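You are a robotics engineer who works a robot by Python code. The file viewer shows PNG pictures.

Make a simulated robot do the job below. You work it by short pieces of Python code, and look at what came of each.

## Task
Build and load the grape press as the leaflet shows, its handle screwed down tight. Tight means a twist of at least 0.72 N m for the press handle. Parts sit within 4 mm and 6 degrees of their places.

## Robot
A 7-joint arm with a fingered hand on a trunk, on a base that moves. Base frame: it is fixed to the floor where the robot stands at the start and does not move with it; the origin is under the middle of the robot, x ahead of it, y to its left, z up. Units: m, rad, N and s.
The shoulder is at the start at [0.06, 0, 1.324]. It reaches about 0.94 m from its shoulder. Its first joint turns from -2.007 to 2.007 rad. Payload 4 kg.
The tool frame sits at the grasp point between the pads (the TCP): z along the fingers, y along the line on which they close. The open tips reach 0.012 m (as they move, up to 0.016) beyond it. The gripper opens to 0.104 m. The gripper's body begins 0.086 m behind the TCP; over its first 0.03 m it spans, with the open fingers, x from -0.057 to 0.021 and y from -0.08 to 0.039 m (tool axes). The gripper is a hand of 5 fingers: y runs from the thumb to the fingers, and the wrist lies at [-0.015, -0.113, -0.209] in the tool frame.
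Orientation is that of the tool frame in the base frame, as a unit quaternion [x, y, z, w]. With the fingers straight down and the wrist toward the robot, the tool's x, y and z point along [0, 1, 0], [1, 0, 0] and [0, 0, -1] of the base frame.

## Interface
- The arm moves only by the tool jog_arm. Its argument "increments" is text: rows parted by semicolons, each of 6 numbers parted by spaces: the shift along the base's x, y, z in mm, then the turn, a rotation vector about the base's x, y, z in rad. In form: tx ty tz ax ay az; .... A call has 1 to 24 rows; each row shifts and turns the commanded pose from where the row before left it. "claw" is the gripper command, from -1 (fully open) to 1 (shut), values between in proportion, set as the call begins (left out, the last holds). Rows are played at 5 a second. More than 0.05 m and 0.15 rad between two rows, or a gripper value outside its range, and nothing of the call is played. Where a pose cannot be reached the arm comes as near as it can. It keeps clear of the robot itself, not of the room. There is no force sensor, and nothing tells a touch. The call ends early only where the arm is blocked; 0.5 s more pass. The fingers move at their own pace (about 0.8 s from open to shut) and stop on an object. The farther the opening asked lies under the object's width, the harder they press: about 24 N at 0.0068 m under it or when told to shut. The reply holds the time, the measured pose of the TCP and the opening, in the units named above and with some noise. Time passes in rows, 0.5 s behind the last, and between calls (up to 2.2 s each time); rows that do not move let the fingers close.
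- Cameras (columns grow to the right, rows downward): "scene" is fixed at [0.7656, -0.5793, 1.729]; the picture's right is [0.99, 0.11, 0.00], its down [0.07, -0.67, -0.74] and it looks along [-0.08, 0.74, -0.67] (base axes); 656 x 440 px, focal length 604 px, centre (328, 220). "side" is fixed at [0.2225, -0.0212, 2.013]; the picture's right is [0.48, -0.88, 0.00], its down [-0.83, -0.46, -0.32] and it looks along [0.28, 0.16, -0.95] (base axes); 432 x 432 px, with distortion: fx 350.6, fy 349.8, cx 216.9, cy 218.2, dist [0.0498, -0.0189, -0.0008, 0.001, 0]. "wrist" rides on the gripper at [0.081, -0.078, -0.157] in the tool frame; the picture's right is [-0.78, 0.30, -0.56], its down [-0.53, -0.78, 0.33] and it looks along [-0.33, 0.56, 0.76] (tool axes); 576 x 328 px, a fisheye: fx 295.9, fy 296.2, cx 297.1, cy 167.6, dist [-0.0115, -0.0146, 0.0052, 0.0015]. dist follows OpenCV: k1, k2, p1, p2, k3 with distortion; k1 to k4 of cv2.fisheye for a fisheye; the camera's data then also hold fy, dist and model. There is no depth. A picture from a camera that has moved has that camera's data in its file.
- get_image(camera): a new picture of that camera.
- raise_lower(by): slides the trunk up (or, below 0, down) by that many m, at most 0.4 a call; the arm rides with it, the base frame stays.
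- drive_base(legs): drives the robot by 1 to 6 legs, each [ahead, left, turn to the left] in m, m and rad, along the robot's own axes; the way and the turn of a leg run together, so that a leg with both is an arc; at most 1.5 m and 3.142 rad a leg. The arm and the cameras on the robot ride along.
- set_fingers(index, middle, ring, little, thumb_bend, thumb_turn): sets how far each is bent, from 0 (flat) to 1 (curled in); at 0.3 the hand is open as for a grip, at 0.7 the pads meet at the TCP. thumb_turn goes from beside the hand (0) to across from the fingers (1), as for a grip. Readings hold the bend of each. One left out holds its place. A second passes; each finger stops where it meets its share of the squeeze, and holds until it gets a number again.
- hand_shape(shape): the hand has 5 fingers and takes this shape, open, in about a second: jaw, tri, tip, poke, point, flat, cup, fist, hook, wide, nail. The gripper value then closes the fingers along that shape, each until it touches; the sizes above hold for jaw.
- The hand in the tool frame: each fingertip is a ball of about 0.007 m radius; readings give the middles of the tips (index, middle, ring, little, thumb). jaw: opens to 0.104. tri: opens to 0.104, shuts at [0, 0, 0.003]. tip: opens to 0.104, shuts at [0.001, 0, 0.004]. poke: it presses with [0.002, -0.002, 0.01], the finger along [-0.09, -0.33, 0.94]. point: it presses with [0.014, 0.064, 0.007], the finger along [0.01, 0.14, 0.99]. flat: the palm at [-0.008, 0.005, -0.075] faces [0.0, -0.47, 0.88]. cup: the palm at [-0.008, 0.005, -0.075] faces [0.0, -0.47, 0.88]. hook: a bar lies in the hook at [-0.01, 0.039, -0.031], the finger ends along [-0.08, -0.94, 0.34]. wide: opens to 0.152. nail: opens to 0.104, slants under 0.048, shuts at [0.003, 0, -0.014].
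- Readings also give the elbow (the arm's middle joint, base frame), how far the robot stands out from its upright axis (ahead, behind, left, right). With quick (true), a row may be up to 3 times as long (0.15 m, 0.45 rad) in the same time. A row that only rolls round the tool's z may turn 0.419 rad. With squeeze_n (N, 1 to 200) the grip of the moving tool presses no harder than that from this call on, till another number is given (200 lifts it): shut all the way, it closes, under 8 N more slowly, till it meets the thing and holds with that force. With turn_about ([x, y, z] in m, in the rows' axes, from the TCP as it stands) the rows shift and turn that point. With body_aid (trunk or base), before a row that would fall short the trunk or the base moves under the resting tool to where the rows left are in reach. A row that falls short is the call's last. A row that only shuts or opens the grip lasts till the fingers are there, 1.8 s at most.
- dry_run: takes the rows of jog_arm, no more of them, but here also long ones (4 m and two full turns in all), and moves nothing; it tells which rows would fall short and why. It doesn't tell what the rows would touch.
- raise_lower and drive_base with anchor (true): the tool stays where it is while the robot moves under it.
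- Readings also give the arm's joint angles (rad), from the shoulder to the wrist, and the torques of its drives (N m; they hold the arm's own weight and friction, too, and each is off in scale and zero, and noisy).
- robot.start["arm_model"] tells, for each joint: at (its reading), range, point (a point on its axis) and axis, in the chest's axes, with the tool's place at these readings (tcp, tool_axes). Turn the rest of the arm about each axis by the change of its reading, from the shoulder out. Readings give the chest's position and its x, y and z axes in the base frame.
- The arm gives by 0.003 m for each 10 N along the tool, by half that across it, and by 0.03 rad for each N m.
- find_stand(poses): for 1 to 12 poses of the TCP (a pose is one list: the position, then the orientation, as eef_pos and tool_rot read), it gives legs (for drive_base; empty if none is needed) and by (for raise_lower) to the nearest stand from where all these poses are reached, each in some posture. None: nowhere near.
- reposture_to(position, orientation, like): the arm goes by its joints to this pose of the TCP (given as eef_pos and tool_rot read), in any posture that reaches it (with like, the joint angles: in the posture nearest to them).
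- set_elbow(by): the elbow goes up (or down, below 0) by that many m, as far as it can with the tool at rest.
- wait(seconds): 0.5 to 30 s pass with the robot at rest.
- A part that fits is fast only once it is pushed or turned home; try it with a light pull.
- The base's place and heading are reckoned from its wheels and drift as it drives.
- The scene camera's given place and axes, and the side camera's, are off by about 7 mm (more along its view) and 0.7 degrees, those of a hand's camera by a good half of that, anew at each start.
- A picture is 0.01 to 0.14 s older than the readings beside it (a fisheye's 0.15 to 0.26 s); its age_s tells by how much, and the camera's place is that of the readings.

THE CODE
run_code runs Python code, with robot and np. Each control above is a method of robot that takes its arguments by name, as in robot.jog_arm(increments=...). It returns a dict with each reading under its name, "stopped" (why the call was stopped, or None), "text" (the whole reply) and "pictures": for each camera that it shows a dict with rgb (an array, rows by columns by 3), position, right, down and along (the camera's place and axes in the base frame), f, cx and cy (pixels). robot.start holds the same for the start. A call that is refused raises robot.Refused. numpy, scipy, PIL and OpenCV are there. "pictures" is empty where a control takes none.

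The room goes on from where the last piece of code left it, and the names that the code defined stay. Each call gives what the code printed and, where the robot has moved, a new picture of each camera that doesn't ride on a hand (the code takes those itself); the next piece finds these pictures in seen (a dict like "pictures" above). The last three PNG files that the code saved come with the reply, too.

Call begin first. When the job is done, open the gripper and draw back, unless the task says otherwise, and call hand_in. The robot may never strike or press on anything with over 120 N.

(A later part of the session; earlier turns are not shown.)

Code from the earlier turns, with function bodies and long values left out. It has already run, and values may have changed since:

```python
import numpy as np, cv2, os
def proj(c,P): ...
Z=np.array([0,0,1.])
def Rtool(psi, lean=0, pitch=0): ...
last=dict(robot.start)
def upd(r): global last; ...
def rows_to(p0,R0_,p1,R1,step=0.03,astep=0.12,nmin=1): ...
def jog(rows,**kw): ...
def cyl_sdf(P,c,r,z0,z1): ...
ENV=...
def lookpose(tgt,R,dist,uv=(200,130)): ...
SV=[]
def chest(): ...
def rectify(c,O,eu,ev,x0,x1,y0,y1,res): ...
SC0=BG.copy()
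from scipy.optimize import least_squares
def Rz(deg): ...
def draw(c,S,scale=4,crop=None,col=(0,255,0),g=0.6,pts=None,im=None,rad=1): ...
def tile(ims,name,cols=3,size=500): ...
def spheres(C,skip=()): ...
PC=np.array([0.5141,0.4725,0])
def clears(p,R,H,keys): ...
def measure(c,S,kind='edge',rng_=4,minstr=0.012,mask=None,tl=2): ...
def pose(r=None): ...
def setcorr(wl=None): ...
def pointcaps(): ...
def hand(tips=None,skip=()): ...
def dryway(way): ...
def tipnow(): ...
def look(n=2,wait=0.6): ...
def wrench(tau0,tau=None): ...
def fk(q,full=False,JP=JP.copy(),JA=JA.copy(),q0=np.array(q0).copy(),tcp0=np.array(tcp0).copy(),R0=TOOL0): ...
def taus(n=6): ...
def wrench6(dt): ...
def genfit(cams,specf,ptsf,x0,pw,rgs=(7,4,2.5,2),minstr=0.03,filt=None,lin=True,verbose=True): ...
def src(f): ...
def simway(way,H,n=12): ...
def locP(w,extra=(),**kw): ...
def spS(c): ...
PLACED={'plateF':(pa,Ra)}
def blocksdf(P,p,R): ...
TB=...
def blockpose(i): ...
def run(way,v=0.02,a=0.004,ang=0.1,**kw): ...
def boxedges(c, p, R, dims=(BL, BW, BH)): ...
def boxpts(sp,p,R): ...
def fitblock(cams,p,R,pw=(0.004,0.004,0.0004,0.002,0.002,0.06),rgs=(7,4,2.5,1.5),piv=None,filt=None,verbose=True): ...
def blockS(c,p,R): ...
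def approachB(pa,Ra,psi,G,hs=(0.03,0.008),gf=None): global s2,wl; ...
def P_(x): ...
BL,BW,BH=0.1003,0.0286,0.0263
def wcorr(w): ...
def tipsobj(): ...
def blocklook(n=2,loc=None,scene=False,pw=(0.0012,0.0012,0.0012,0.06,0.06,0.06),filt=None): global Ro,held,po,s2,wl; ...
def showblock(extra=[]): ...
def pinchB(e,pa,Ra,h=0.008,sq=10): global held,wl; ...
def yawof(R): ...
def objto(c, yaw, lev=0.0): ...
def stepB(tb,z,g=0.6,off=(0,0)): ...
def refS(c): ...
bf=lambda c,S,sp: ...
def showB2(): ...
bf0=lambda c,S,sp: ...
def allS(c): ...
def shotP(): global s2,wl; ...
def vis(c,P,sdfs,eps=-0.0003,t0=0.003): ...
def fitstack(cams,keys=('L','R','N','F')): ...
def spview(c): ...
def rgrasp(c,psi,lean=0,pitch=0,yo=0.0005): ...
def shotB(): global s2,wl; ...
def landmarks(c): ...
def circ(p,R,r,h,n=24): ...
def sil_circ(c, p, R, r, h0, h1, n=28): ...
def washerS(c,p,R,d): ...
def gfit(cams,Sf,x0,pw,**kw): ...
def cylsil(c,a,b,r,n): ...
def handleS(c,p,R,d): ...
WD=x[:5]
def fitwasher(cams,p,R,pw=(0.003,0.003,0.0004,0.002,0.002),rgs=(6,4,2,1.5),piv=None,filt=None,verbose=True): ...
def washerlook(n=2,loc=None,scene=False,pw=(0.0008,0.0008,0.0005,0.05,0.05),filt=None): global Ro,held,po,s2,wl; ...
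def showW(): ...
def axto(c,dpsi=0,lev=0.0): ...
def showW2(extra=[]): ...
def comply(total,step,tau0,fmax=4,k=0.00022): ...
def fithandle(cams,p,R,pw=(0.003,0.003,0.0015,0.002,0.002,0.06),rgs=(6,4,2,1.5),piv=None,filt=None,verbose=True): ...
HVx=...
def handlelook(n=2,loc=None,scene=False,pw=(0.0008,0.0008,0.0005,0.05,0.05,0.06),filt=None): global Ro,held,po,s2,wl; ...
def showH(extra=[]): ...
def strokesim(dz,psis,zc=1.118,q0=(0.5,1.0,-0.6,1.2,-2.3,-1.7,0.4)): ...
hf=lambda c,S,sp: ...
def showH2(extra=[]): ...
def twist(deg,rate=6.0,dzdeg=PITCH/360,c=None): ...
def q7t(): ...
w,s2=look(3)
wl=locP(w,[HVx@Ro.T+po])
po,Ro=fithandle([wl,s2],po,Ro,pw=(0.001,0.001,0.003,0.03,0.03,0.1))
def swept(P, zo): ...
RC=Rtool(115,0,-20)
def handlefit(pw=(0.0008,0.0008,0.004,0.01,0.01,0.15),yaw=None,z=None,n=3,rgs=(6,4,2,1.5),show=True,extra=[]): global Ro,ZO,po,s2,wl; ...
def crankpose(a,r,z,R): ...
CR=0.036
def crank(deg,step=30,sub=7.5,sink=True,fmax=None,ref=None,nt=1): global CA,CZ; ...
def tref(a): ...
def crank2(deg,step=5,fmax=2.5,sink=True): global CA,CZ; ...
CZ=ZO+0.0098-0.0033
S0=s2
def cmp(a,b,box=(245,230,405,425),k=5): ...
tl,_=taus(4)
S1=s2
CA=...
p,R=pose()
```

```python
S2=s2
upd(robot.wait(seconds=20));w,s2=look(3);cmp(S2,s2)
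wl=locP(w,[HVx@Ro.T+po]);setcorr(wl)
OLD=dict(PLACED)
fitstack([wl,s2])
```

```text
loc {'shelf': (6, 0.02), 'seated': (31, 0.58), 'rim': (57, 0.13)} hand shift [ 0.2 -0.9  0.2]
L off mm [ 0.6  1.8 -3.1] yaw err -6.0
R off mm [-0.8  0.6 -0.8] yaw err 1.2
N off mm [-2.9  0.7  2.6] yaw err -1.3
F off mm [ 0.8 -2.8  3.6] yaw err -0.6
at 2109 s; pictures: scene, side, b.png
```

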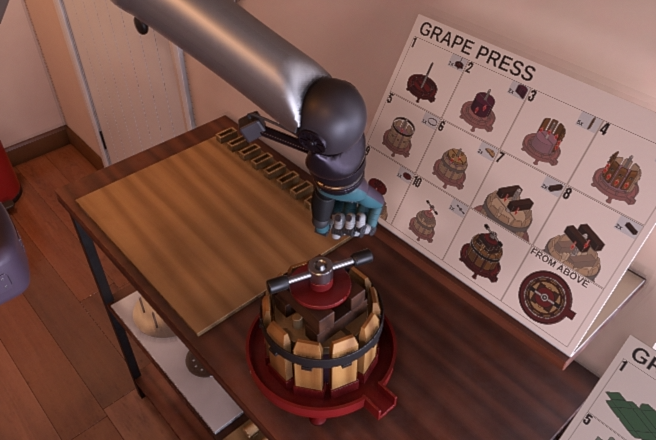

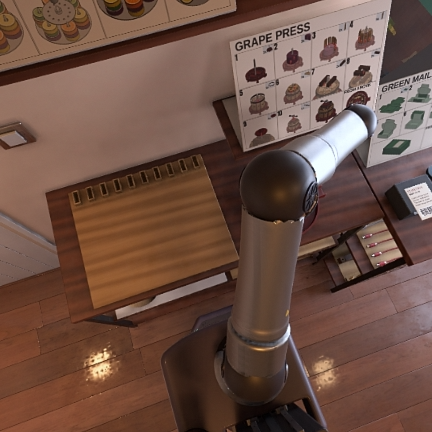

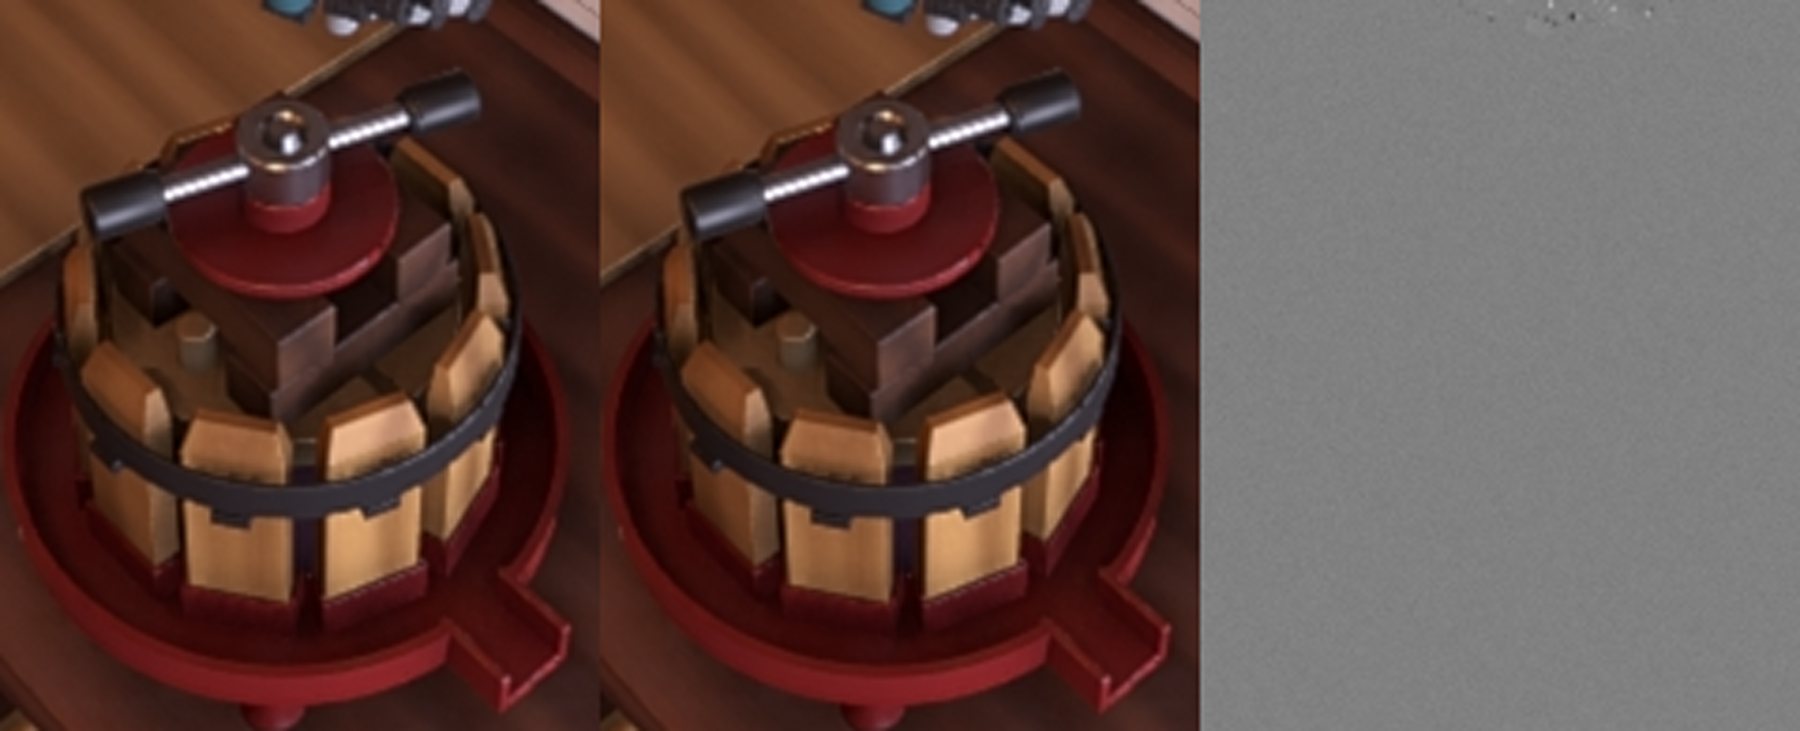

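```python
PLACED.update(OLD)
def scan(o,name,d=0,out=None):
    if d>3: return
    if isinstance(o,dict):
        if 'rgb' in o and getattr(o['rgb'],'shape',None)==(440,656,3): out.append((name,o));return
        for k,v in list(o.items())[:60]: scan(v,f'{name}[{k!r}]',d+1,out)
    elif isinstance(o,(list,tuple)) and len(o)<400:
        for k,v in enumerate(o): scan(v,f'{name}[{k}]',d+1,out)
found=[]
for k,v in list(globals().items()):
    if not k.startswith('__') and k not in('found',): scan(v,k,0,found)
ref=np.asarray(s2['rgb'],float)[300:345,275:365]
print([(n,round(float(np.abs(np.asarray(o['rgb'],float)[300:345,275:365]-ref).mean()),1)) for n,o in found])
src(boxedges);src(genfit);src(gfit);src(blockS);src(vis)
```

```text
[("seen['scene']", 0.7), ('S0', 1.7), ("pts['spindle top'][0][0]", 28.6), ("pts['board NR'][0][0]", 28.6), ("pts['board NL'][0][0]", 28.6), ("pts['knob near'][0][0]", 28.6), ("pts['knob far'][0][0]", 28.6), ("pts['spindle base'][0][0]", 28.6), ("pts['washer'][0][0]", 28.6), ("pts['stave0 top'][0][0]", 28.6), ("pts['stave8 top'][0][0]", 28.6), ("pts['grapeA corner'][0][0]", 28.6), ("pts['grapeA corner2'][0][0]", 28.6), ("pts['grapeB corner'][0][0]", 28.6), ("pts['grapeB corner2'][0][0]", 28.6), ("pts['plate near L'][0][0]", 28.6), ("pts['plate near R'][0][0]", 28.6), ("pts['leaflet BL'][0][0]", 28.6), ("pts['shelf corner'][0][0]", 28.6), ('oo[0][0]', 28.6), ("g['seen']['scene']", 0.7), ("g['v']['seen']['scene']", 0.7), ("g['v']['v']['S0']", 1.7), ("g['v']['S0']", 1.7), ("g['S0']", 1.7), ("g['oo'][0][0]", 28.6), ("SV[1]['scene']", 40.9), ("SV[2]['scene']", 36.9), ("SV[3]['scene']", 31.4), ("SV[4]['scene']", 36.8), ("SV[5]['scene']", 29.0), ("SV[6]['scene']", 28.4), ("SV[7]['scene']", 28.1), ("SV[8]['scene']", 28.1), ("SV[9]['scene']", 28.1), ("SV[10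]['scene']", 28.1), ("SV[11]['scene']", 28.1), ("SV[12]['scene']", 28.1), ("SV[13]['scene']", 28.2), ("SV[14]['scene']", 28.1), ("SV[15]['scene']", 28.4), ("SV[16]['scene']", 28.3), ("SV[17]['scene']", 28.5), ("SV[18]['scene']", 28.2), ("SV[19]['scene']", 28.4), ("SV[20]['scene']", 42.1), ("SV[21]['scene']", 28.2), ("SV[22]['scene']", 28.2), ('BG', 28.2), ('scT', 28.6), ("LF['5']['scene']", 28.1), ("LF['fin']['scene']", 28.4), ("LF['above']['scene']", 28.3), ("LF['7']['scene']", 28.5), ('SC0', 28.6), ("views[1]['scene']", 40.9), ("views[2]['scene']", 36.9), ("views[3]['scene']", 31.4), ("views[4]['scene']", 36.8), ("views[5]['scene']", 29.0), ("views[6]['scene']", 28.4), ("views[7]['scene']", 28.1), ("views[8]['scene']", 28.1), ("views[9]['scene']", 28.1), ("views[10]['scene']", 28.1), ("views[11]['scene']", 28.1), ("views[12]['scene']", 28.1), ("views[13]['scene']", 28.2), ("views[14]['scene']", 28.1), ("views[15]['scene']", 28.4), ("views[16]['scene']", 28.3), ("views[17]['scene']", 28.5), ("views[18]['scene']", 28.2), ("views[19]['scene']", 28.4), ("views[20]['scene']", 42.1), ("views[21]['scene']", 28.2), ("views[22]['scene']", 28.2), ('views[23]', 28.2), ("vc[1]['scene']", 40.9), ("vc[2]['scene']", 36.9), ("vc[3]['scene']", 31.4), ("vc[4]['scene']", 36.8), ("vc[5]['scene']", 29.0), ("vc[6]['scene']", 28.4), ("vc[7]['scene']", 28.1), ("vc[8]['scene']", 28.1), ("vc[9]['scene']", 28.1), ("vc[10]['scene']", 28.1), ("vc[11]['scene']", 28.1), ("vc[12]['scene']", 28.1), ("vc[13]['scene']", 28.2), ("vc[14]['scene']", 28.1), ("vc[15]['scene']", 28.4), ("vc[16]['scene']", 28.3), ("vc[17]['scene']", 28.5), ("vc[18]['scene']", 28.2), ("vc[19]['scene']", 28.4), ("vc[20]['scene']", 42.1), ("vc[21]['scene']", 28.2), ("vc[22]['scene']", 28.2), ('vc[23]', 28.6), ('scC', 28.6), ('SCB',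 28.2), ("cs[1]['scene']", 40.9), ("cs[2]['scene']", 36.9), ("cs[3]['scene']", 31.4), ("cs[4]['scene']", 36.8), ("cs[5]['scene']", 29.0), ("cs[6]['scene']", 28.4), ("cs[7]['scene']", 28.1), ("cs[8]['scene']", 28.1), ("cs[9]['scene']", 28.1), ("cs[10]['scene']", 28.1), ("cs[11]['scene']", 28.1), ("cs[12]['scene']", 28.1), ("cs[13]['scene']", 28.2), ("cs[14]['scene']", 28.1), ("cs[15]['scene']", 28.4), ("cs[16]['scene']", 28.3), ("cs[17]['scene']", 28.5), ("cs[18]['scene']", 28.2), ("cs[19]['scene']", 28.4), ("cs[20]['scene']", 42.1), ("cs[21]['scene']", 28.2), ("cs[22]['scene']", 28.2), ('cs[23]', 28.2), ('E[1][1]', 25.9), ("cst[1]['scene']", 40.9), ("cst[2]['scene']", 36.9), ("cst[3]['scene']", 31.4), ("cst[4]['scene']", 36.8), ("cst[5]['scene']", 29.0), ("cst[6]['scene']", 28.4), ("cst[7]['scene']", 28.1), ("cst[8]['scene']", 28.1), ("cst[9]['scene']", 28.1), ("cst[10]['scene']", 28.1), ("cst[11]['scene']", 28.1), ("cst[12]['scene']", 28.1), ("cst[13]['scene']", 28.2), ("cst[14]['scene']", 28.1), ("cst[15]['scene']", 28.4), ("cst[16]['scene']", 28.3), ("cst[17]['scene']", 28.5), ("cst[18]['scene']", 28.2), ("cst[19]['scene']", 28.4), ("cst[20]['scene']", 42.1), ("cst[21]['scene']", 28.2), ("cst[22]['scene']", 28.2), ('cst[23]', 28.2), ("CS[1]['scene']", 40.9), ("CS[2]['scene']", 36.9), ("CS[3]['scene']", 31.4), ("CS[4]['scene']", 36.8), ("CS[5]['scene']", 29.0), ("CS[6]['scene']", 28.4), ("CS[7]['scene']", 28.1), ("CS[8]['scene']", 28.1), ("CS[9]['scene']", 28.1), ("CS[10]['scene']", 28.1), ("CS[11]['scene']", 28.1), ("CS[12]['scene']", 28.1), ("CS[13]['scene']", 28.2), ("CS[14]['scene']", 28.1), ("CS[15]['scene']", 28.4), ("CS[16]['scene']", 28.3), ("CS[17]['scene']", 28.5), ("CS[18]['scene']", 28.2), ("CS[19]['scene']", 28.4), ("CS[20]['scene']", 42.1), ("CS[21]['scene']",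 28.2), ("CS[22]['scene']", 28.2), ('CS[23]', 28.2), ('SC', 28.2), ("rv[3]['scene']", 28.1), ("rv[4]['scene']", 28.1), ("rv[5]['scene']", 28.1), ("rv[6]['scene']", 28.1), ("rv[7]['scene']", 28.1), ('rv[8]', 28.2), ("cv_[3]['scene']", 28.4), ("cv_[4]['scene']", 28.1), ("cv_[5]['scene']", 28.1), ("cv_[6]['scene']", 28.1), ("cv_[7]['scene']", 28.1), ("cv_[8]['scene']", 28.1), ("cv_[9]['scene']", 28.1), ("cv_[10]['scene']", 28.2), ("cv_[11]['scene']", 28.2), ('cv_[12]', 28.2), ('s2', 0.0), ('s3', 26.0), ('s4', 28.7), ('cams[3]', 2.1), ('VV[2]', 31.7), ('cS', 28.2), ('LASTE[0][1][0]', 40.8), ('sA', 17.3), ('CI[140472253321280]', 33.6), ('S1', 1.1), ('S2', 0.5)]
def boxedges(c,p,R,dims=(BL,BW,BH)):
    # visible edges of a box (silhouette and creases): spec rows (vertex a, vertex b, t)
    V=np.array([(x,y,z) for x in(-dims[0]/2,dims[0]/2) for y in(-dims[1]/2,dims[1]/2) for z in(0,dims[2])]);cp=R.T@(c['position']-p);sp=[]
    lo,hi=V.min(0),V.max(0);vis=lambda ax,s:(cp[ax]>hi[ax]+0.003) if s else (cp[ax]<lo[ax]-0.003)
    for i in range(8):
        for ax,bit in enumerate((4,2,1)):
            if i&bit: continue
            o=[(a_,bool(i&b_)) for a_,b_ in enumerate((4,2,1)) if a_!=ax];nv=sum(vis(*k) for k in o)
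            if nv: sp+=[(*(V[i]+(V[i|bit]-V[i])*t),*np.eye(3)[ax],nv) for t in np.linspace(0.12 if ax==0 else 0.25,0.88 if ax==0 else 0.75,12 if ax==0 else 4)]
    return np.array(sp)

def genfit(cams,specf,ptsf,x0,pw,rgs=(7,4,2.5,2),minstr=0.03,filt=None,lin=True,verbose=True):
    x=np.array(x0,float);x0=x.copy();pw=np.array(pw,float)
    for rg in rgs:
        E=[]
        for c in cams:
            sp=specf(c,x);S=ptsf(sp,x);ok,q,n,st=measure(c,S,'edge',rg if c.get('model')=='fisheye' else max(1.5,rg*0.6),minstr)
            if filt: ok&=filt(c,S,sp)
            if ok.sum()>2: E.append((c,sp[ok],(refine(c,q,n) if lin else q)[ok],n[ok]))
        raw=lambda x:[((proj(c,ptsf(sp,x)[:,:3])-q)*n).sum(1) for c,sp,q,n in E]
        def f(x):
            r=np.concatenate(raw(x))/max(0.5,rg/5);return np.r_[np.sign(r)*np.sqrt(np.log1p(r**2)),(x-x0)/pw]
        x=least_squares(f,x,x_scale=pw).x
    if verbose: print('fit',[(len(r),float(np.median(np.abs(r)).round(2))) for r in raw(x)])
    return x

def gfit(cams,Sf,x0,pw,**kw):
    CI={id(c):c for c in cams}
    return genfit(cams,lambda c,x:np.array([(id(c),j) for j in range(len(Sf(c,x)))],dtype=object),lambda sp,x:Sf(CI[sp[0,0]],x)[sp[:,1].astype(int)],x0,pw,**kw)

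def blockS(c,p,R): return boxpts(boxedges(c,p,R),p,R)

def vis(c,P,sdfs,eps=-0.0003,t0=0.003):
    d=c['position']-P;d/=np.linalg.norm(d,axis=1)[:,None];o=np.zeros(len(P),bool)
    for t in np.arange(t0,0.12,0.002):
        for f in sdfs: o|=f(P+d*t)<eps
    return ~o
at 2109 s; pictures: none, as the robot has not moved
```

```python
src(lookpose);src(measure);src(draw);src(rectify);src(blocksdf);print(TB,BL,BW,BH,WD)
def handlesdf(P,p,R):
    Q=(P-p)@R;hub=cyl_sdf(Q,(0,0),0.0185,-0.0025,0.0198);rr=np.hypot(Q[:,1],Q[:,2]-0.0098);ax=np.abs(Q[:,0])
    return np.minimum(hub,np.minimum(np.maximum(rr-0.0055,ax-0.06),np.maximum(rr-0.011,np.abs(ax-0.066)-0.015)))
def occl(k,h=None):
    h=(po,Ro) if h is None else h
    return [(lambda P,v=v:blocksdf(P,*v)-0.001) for j,v in PLACED.items() if j.startswith('block') and j!='block'+k]+[ENV['spindle'],ENV['staves'],ENV['knobs'],lambda P:ENV['washer'](P)-0.001,lambda P:handlesdf(P,*h)-0.002]
def visS(c,k,h=None):
    S=blockS(c,*PLACED['block'+k]);return S[vis(c,S[:,:3],occl(k,h),0.0003)]
tile([draw(c,np.vstack([visS(c,k) for k in 'LRNF']),sc,bx) for c,sc,bx in ((wl,4,(130,90,370,300)),(s2,8,(262,235,385,365)))],'a.png',2,950)
```

```text
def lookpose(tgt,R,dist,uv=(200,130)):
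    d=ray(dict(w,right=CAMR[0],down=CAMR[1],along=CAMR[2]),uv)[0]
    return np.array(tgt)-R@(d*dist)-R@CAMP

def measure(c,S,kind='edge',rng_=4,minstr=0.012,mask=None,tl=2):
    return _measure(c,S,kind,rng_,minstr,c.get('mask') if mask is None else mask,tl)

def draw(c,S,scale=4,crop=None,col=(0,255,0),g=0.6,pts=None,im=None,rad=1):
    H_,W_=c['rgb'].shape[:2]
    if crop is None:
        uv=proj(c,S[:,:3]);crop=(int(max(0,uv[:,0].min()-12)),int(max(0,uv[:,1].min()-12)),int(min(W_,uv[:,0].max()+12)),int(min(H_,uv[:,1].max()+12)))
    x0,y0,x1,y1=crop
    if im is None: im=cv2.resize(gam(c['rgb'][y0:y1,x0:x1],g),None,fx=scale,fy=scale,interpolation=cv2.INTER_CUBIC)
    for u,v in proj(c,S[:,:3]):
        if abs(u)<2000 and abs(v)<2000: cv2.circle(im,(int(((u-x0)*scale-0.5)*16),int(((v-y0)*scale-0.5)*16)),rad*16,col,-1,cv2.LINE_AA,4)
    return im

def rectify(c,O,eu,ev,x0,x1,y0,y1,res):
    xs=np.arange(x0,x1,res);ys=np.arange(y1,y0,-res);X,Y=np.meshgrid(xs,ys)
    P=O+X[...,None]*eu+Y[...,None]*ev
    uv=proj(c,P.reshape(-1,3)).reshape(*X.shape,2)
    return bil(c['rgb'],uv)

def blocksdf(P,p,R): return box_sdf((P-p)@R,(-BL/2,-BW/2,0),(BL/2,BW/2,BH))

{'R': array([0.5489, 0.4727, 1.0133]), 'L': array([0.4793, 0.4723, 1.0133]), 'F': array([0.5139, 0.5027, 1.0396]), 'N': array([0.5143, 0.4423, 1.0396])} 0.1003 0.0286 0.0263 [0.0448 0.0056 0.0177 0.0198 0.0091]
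at 2109 s; pictures: a.png
```

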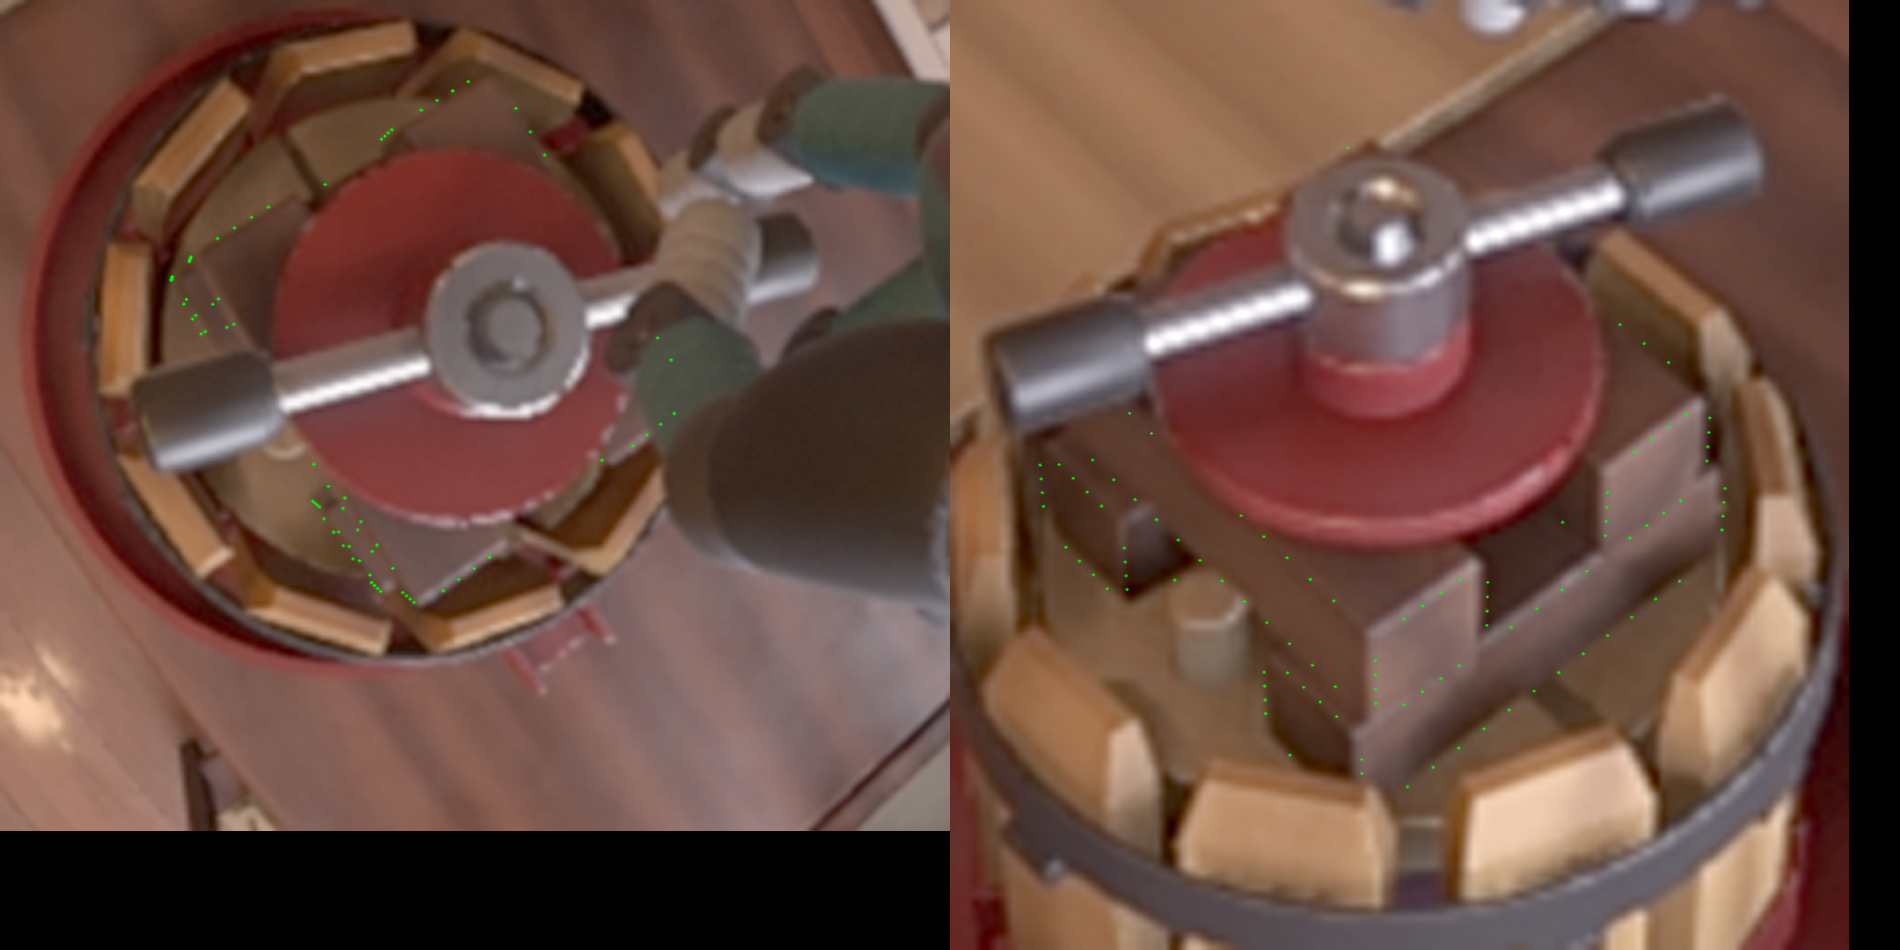

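```python
from scipy.ndimage import gaussian_filter,map_coordinates
def flowfit(a,b,hs,verbose=True):
    # differential edge shifts between two scene pictures -> turn about the spindle and sink of each block
    A_=gaussian_filter(np.sqrt(np.asarray(a['rgb'],float).mean(2)),0.8);B_=gaussian_filter(np.sqrt(np.asarray(b['rgb'],float).mean(2)),0.8)
    out={};alls=[]
    for k in 'LRNF':
        S=blockS(a,*PLACED['block'+k]);ok=np.ones(len(S),bool)
        for h in hs: ok&=vis(a,S[:,:3],occl(k,h),0.0003)
        S=S[ok]
        if not len(S): continue
        uv=proj(a,S[:,:3]);t=proj(a,S[:,:3]+S[:,3:6]*0.001)-uv;t/=np.linalg.norm(t,axis=1)[:,None];n=np.c_[-t[:,1],t[:,0]];rows=[]
        for P,u,tt,nn in zip(S[:,:3],uv,t,n):
            s=np.arange(-2.5,2.6,0.5);l=np.arange(-1.5,1.6,1.0);G=u-0.5+s[:,None,None]*nn+l[None,:,None]*tt
            f=lambda I,d:map_coordinates(I,[G[...,1]+d*nn[1],G[...,0]+d*nn[0]],order=3,prefilter=False).mean(1)
            a0=f(A_,0);g=f(A_,0.25)-f(A_,-0.25);st=np.sqrt(((g-g.mean())**2).sum())*2
            if st<0.35: continue
            ds=np.arange(-3,3.01,0.05);e=[np.var(f(B_,d)-a0) for d in ds];d=ds[int(np.argmin(e))]
            rot=np.array([-(P[1]-PC[1]),P[0]-PC[0],0])*np.pi/180
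            J=[(proj(a,(P+v)[None])[0]-u)@nn for v in (rot,np.array([0,0,0.001]))]
            rows.append((*J,d,min(st,1.5)))
        if len(rows)<3: continue
        r=np.array(rows);x=least_squares(lambda x:np.r_[(r[:,:2]@x-r[:,2])*r[:,3]/0.1,x[1]/0.3],[0,0],loss='soft_l1').x;out[k]=(round(x[0],2),round(x[1],2),len(r));alls.append(r)
    r=np.vstack(alls);x=least_squares(lambda x:np.r_[(r[:,:2]@x-r[:,2])*r[:,3]/0.1,x[1]/0.3],[0,0],loss='soft_l1').x
    if verbose: print('turn deg, sink mm',{k:tuple(map(float,v)) for k,v in out.items()},'all',x.round(2))
    return x
H85=(po,Rz(85));H72=(po,Rz(72))
flowfit(S0,S1,[H85,H72]);flowfit(S1,S2,[H72]);flowfit(S0,S2,[H85,H72]);flowfit(S2,s2,[H72])
```

```text
turn deg, sink mm {'L': (-0.07, 0.04, 9.0), 'R': (-0.11, -0.03, 30.0), 'N': (-0.34, -0.1, 24.0), 'F': (-0.54, 0.16, 20.0)} all [-0.27 -0.06]
turn deg, sink mm {'L': (-0.34, 0.16, 16.0), 'R': (-0.31, 0.0, 31.0), 'N': (-0.29, -0.06, 27.0), 'F': (-0.42, 0.03, 20.0)} all [-0.31 -0.02]
turn deg, sink mm {'L': (-0.45, 0.07, 9.0), 'R': (-0.42, -0.03, 30.0), 'N': (-0.62, -0.18, 24.0), 'F': (-0.91, 0.11, 20.0)} all [-0.58 -0.1 ]
turn deg, sink mm {'L': (0.04, 0.01, 16.0), 'R': (0.0, 0.01, 29.0), 'N': (-0.0, -0.01, 28.0), 'F': (-0.01, -0.01, 20.0)} all [-0.   -0.01]
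at 2109 s; pictures: none, as the robot has not moved
```

```python
def patchflow(a,b,box):
    f=lambda c:gaussian_filter(np.sqrt(np.asarray(c['rgb'],float).mean(2)),0.9)
    A_,B_=f(a),f(b);x0,y0,x1,y1=box;gy,gx=np.gradient((A_+B_)/2);sl=(slice(y0,y1),slice(x0,x1))
    Mx=np.c_[-gx[sl].ravel(),-gy[sl].ravel(),A_[sl].ravel(),np.ones(A_[sl].size)];return np.linalg.lstsq(Mx,(B_-A_)[sl].ravel(),rcond=None)[0][:2].round(2)
BOX=dict(spout=(365,385,400,422),foot=(305,410,330,427),rimL=(245,335,262,385),staveN=(290,335,360,392),knob=(290,312,305,330),blockN=(315,310,337,335),washer=(325,295,352,312),board=(185,315,225,340))
def flows(a,b): print({k:patchflow(a,b,v).tolist() for k,v in BOX.items()})
flows(S0,S1);flows(S1,S2);flows(S0,S2);flows(S2,s2);flows(SC0,s2);flows(SV[22]['scene'],s2)
```

```text
{'spout': [0.02, 0.0], 'foot': [-0.03, -0.0], 'rimL': [-0.02, -0.02], 'staveN': [-0.01, 0.02], 'knob': [-0.04, 0.08], 'blockN': [-0.28, 0.12], 'washer': [-0.11, 0.07], 'board': [0.04, 0.05]}
{'spout': [-0.01, 0.0], 'foot': [0.03, -0.01], 'rimL': [0.02, 0.05], 'staveN': [-0.01, -0.0], 'knob': [-0.07, -0.02], 'blockN': [-0.22, 0.07], 'washer': [-0.12, 0.06], 'board': [0.01, 0.01]}
{'spout': [0.01, 0.01], 'foot': [-0.0, -0.01], 'rimL': [0.0, 0.03], 'staveN': [-0.02, 0.02], 'knob': [-0.1, 0.06], 'blockN': [-0.5, 0.19], 'washer': [-0.24, 0.14], 'board': [0.05, 0.06]}
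{'spout': [0.0, -0.01], 'foot': [0.0, 0.01], 'rimL': [0.0, -0.01], 'staveN': [0.0, 0.0], 'knob': [-0.01, 0.01], 'blockN': [-0.01, -0.01], 'washer': [-0.0, 0.0], 'board': [0.0, -0.01]}
{'spout': [0.01, 0.03], 'foot': [0.0, 0.02], 'rimL': [-0.65, -0.74], 'staveN': [-0.05, -0.53], 'knob': [-0.13, 2.15], 'blockN': [0.2, -0.19], 'washer': [1.16, -0.44], 'board': [0.3, 0.19]}
{'spout': [-0.02, 0.03], 'foot': [-0.02, 0.0], 'rimL': [-0.54, -0.74], 'staveN': [-0.05, -0.51], 'knob': [-0.15, 1.98], 'blockN': [0.14, -0.19], 'washer': [1.09, -0.41], 'board': [0.01, -0.15]}
at 2109 s; pictures: none, as the robot has not moved
```

```python
ENV['handle']=lambda P:handlesdf(P,po,Ro)
PCH=np.array([0.5141,0.4724])
RC2=Rtool(95,0,-20);CR=0.071;CZ=1.0895+0.0098-0.004
a0=yawof(Ro)+14+7;print(a0)
way=[(crankpose(a0,CR,CZ+0.04,RC2),RC2),(crankpose(a0,CR,CZ,RC2),RC2)]
simway(way,hand());print(dryway(way+[(crankpose(a0-d,CR,CZ,RC2),RC2) for d in (15,30,45,60,75)]))
Hn=spheres([c for c in pointcaps() if c[4] not in('t0',)])
for d in (0,15,30,45,60):
    p=crankpose(a0-7-d,CR,CZ,RC2);P=Hn[:,:3]@RC2.T+p
    print(d,clears(p,RC2,hand(),['shelf','leaflet','washer','blocks','staves','spindle']),round((handlesdf(P,po,Rz(yawof(Ro)-d))-Hn[:,3]).min()*1000,1))
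```

```text
92.43552653855936
[ 0.01  1.07 -1.21  1.53 -1.81 -1.25  1.61] 0.026 handle
[ 0.02  1.13 -1.16  1.54 -1.74 -1.2   1.56] 0.007 handle
(True, 'every row is in reach\n')
0 {'shelf': 43.5, 'leaflet': 47.7, 'washer': 25.5, 'blocks': 31.3, 'staves': 50.4, 'spindle': 23.3} 4.0
15 {'shelf': 47.4, 'leaflet': 51.6, 'washer': 25.3, 'blocks': 28.4, 'staves': 50.8, 'spindle': 26.4} 4.6
30 {'shelf': 55.7, 'leaflet': 59.3, 'washer': 25.2, 'blocks': 23.5, 'staves': 50.4, 'spindle': 33.6} 5.2
45 {'shelf': 68.0, 'leaflet': 71.3, 'washer': 25.0, 'blocks': 20.3, 'staves': 50.7, 'spindle': 41.9} 5.7
60 {'shelf': 83.2, 'leaflet': 86.1, 'washer': 24.9, 'blocks': 23.4, 'staves': 50.5, 'spindle': 48.1} 6.2
at 2109 s; pictures: scene, side
```

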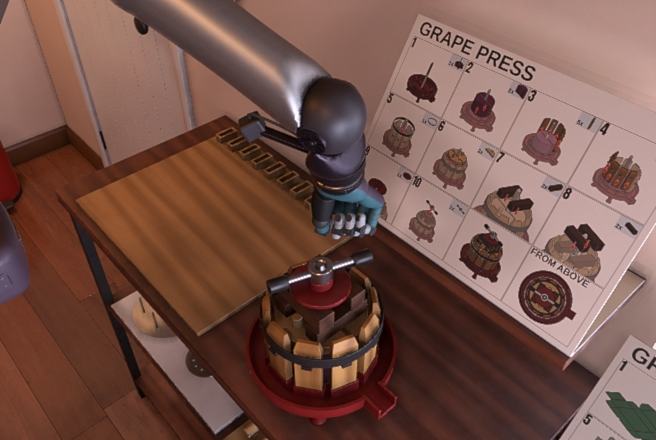

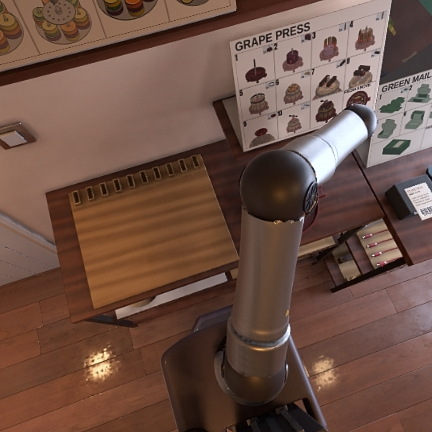

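```python
run(way[:1],0.01,0.003,0.05)
handlefit(show=False)
run(way[1:],0.005,0.002)
CA=a0
def goang(a,n=1):
    global CA
    p,R=pose();rows=[]
    for k in range(1,n+1):
        p1=crankpose(CA+(a-CA)*k/n,CR,CZ,RC2);rows+=rows_to(p,R,p1,RC2,9,9,1);p,R=p1,RC2
    r=jog(rows);CA=a
    if r.get('stopped'): print(r['text'])
    return np.array(last['joint torques'])
def tipang():
    tp=tipnow();return round(float(np.degrees(np.arctan2(tp[1]-PCH[1],tp[0]-PCH[0]))),1),round(float(np.hypot(*(tp[:2]-PCH))),4),round(float(tp[2]),4),(np.array(last['fingertips'][0])*1000).round(1).tolist()
def twistof(dt,q=None,tp=None):
    # force at the fingertip that explains a change of joint torques, and its moment about the spindle (clockwise on the handle)
    cp,cR=chest();q=np.array(last['joint angles']) if q is None else q;p,R,ps,ax=fk(q,True)
    tl=p+R@np.array([0.0143,0.063,-0.004]);J=np.cross(ax,tl-ps)@cR.T;wt=np.array([1,0.6,1,1.3,3,3,3.])
    F=-np.linalg.lstsq(J*wt[:,None],dt*wt,rcond=None)[0];res=dt+J@F
    tp=tipnow() if tp is None else tp;r=tp[:2]-PCH;return F,float(r[0]*F[1]-r[1]*F[0]),res
goang(CA-2);tq0,_=taus(4);print(tipang())
for i in range(5):
    goang(CA-1.5);t,_=taus(2);F,Mz,res=twistof(t-tq0);print(round(CA,1),tipang(),F.round(1),round(Mz,2))
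    if Mz>0.12: break
handlefit()
```

```text
q [ 0.29  0.76 -0.64  1.52 -2.3  -0.92  1.81]
Traceback (most recent call last):
  File "code302", line 5, in handlefit
    w,s2=look(n);wl=locP(w,[HVx@R_.T+p_]);setcorr(wl)
                    ~~~~^^^^^^^^^^^^^^^^^
  File "code204", line 9, in locP
    w2=dict(w);w2['mask']=w['mask']|ringmask(w,HP,np.eye(3));c=localise2(w2,extra,**kw);c['mask']=w['mask'];return c
                                                               ~~~~~~~~~^^^^^^^^^^^^^^^
  File "code154", line 18, in localise2
    Ls=[(S,k,nm,m2) for S,k,nm in _landmarks(c) if nm not in('sock','rim')]+[(S,k,nm,m) for S,k,nm in press_marks(c)]+[(S,'edge','anchor',m) for S in ANCH]
                                                                                                      ~~~~~~~~~~~^^^
  File "code154", line 7, in press_marks
    out.append((S[~occl(c,S[:,:3],occs+[ENV['staves']],70,0.003)],'edge','rim'))
                   ~~~~^^^^^^^^^^^^^^^^^^^^^^^^^^^^^^^^^^^^^^^^^
TypeError: occl() takes from 1 to 2 positional arguments but 5 were given
at 2112 s; pictures: scene, side
```

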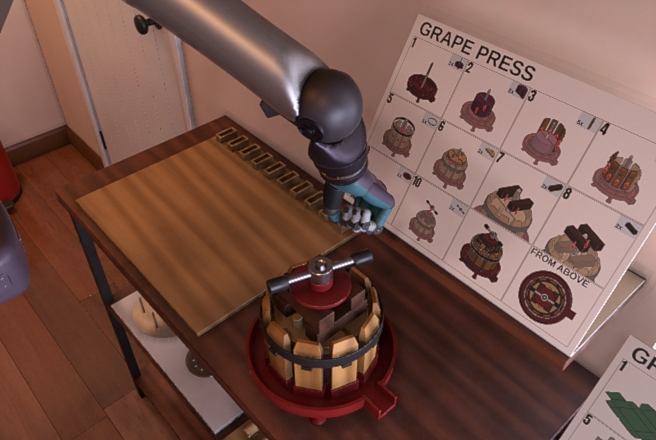

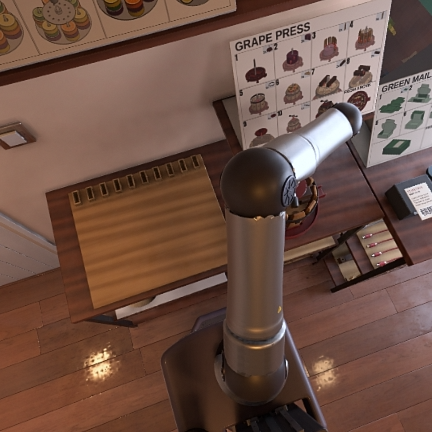

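```python
import linecache,re,ast
stackocc=occl
hits=[]
for fn,ent in list(linecache.cache.items()):
    if fn.startswith('code') and len(ent)==4:
        s=''.join(ent[2])
        if 'def occl(' in s:
            try:
                for nd in ast.parse(s).body:
                    if isinstance(nd,ast.FunctionDef) and nd.name=='occl': hits.append((fn,ast.get_source_segment(s,nd)))
            except Exception as e: print(fn,e)
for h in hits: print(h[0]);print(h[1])
# any other helper names that my recent pieces replaced?
defs={}
for fn,ent in list(linecache.cache.items()):
    if re.fullmatch(r'code\d+',fn) and len(ent)==4:
        try: tr=ast.parse(''.join(ent[2]))
        except Exception: continue
        for nd in tr.body:
            if isinstance(nd,ast.FunctionDef): defs.setdefault(nd.name,[]).append(int(fn[4:]))
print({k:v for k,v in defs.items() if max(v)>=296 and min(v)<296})
```

```text
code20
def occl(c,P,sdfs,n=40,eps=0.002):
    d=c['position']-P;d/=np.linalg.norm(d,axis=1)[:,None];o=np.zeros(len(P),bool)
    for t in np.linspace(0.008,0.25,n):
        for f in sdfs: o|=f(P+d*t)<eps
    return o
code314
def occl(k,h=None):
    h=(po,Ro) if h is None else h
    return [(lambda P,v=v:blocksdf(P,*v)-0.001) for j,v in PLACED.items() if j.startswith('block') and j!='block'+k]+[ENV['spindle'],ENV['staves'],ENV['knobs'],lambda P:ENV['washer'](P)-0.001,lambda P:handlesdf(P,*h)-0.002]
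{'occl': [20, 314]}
at 2112 s; pictures: none, as the robot has not moved
```

```python
exec(hits[0][1])
import inspect
for f in (flowfit,visS): exec(inspect.getsource(f).replace('occl(','stackocc('))
handlefit(show=False)
run(way[1:],0.005,0.002)
CA=a0
def goang(a,n=1):
    global CA
    p,R=pose();rows=[]
    for k in range(1,n+1):
        p1=crankpose(CA+(a-CA)*k/n,CR,CZ,RC2);rows+=rows_to(p,R,p1,RC2,9,9,1);p,R=p1,RC2
    r=jog(rows);CA=a
    if r.get('stopped'): print(r['text'])
    return np.array(last['joint torques'])
def tipang():
    tp=tipnow();return round(float(np.degrees(np.arctan2(tp[1]-PCH[1],tp[0]-PCH[0]))),1),round(float(np.hypot(*(tp[:2]-PCH))),4),round(float(tp[2]),4),(np.array(last['fingertips'][0])*1000).round(1).tolist()
def twistof(dt,q=None,tp=None):
    # force at the fingertip that explains a change of joint torques, and its moment about the spindle (clockwise on the handle)
    cp,cR=chest();q=np.array(last['joint angles']) if q is None else q;p,R,ps,ax=fk(q,True)
    tl=p+R@np.array([0.0143,0.063,-0.004]);J=np.cross(ax,tl-ps)@cR.T;wt=np.array([1,0.6,1,1.3,3,3,3.])
    F=-np.linalg.lstsq(J*wt[:,None],dt*wt,rcond=None)[0];res=dt+J@F
    tp=tipnow() if tp is None else tp;r=tp[:2]-PCH;return F,float(r[0]*F[1]-r[1]*F[0]),res
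goang(CA-2);tq0,_=taus(4);print(tipang())
for i in range(5):
    goang(CA-1.5);t,_=taus(2);F,Mz,res=twistof(t-tq0);print(round(CA,1),tipang(),F.round(1),round(Mz,2))
    if Mz>0.12: break
handlefit()
```

```text
loc {'shelf': (10, 0.16), 'seated': (29, 0.27), 'rim': (52, 0.12)} hand shift [ 0.4 -0.5  1. ]
fit [(55, 0.4), (79, 0.44)]
wrist [0.5143 0.4727 1.0915] [-0.2 -0.4] 71.0
scene [0.5134 0.4722 1.0896] [0.2 0.3] 71.9
both [0.5139 0.4725 1.0902] [ 0.2 -0.2] 71.4
q [ 0.33  0.83 -0.58  1.54 -2.25 -0.84  1.75]
(89.9, 0.0689, 1.0951, [14.2, 62.1, -0.2])
88.9 (89.2, 0.0715, 1.0956, [14.2, 62.1, -0.2]) [ 0.  -0.1  0.1] -0.0
87.4 (87.0, 0.0714, 1.0949, [14.0, 63.1, 0.3]) [-0.1  0.1  0.1] 0.01
85.9 (85.1, 0.0723, 1.0953, [13.8, 63.4, 0.8]) [-0.9  0.5  0.1] 0.07
84.4 (84.6, 0.0702, 1.0963, [14.4, 62.6, -0.6]) [-2.9  0.7  0.7] 0.21
loc {'shelf': (5, 0.16), 'seated': (37, 0.38), 'rim': (46, 0.11)} hand shift [-0.3 -1.3  0.1]
fit [(62, 0.48), (71, 0.4)]
wrist [0.514  0.4723 1.0895] [ 0.4 -0. ] 71.3
scene [0.5137 0.4722 1.0903] [ 0.1 -0.3] 71.6
both [0.5137 0.4723 1.0902] [ 0.3 -0.5] 71.5
at 2125 s; pictures: scene, side, a.png
```

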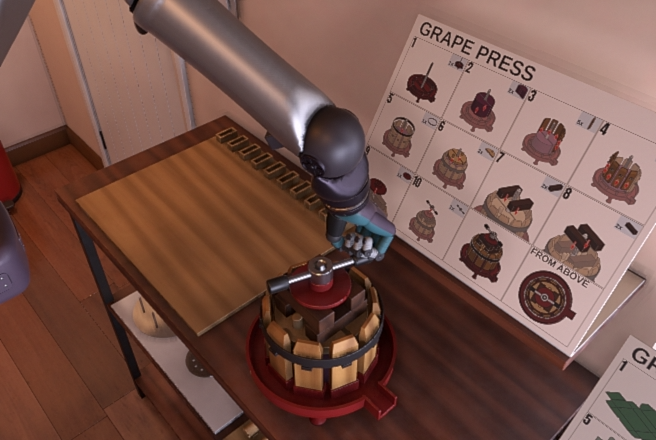

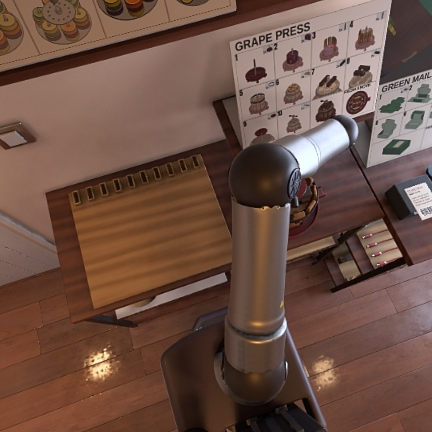

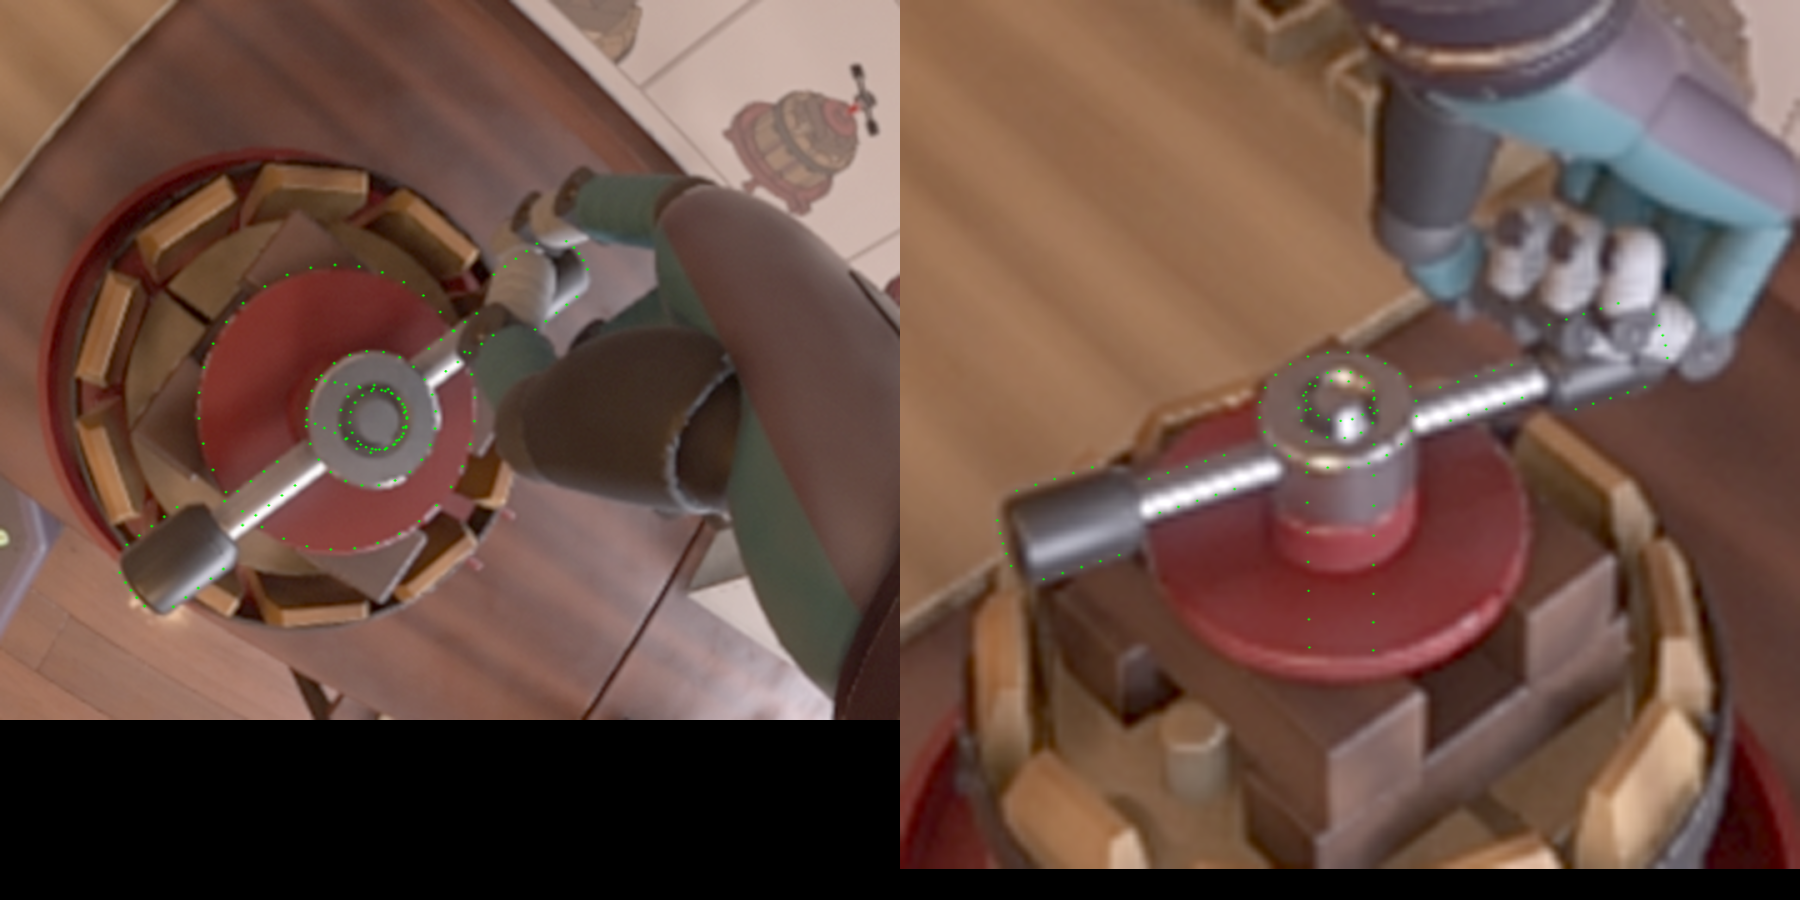

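```python
S3=s2;STR=[]
def stroke(to,n=3,back=12):
    t1=goang(to,n);q1=np.array(last['joint angles']);tp=tipnow();ta=tipang()
    goang(to+back+2,2);goang(CA-2);t0_,_=taus(4)
    F,Mz,res=twistof(t1-t0_,q1,tp);STR.append((to,F,Mz,t1,t0_,q1))
    print('tip',ta,'F',F.round(1),'twist',round(Mz,2),'res',res.round(2),'dt',(t1-t0_).round(2));print('now',tipang(),np.round(last['joint angles'],2))
stroke(66.5)
handlefit(yaw=57,rgs=(10,6,4,2,1.5))
flowfit(S3,s2,[H72,(po,Ro)]);flows(S3,s2);cmp(S3,s2)
```

```text
tip (71.7, 0.0698, 1.094, [16.3, 63.1, -1.2]) F [-8.5  1.  -0.8] twist 0.58 res [ 0.38  0.2   0.35 -0.19 -0.02 -0.03 -0.07] dt [ 4.66 -0.72 -3.89 -1.69 -0.52  2.1   0.03]
now (77.6, 0.0719, 1.0966, [13.2, 62.6, 0.0]) [ 0.37  0.84 -0.57  1.5  -2.26 -0.87  1.75]
loc {'shelf': (7, 0.19), 'seated': (38, 0.6), 'rim': (39, 0.13)} hand shift [ 0.4 -1.2  0.5]
fit [(62, 0.59), (77, 0.38)]
wrist [0.514  0.4724 1.0884] [0. 0.] 59.0
scene [0.5138 0.4717 1.0906] [ 0.2 -0.3] 58.6
both [0.5133 0.4722 1.0897] [ 0.4 -0.2] 58.9
turn deg, sink mm {'L': (-0.5, -0.18, 15.0), 'R': (-0.22, -0.07, 29.0), 'N': (-0.21, -0.11, 27.0), 'F': (-0.38, -0.1, 21.0)} all [-0.24 -0.12]
{'spout': [0.0, -0.02], 'foot': [0.02, -0.02], 'rimL': [-0.0, -0.02], 'staveN': [-0.0, 0.0], 'knob': [-0.03, -0.07], 'blockN': [-0.18, 0.07], 'washer': [-0.07, 0.17], 'board': [0.01, 0.0]}
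at 2131 s; pictures: scene, side, a.png, b.png
```

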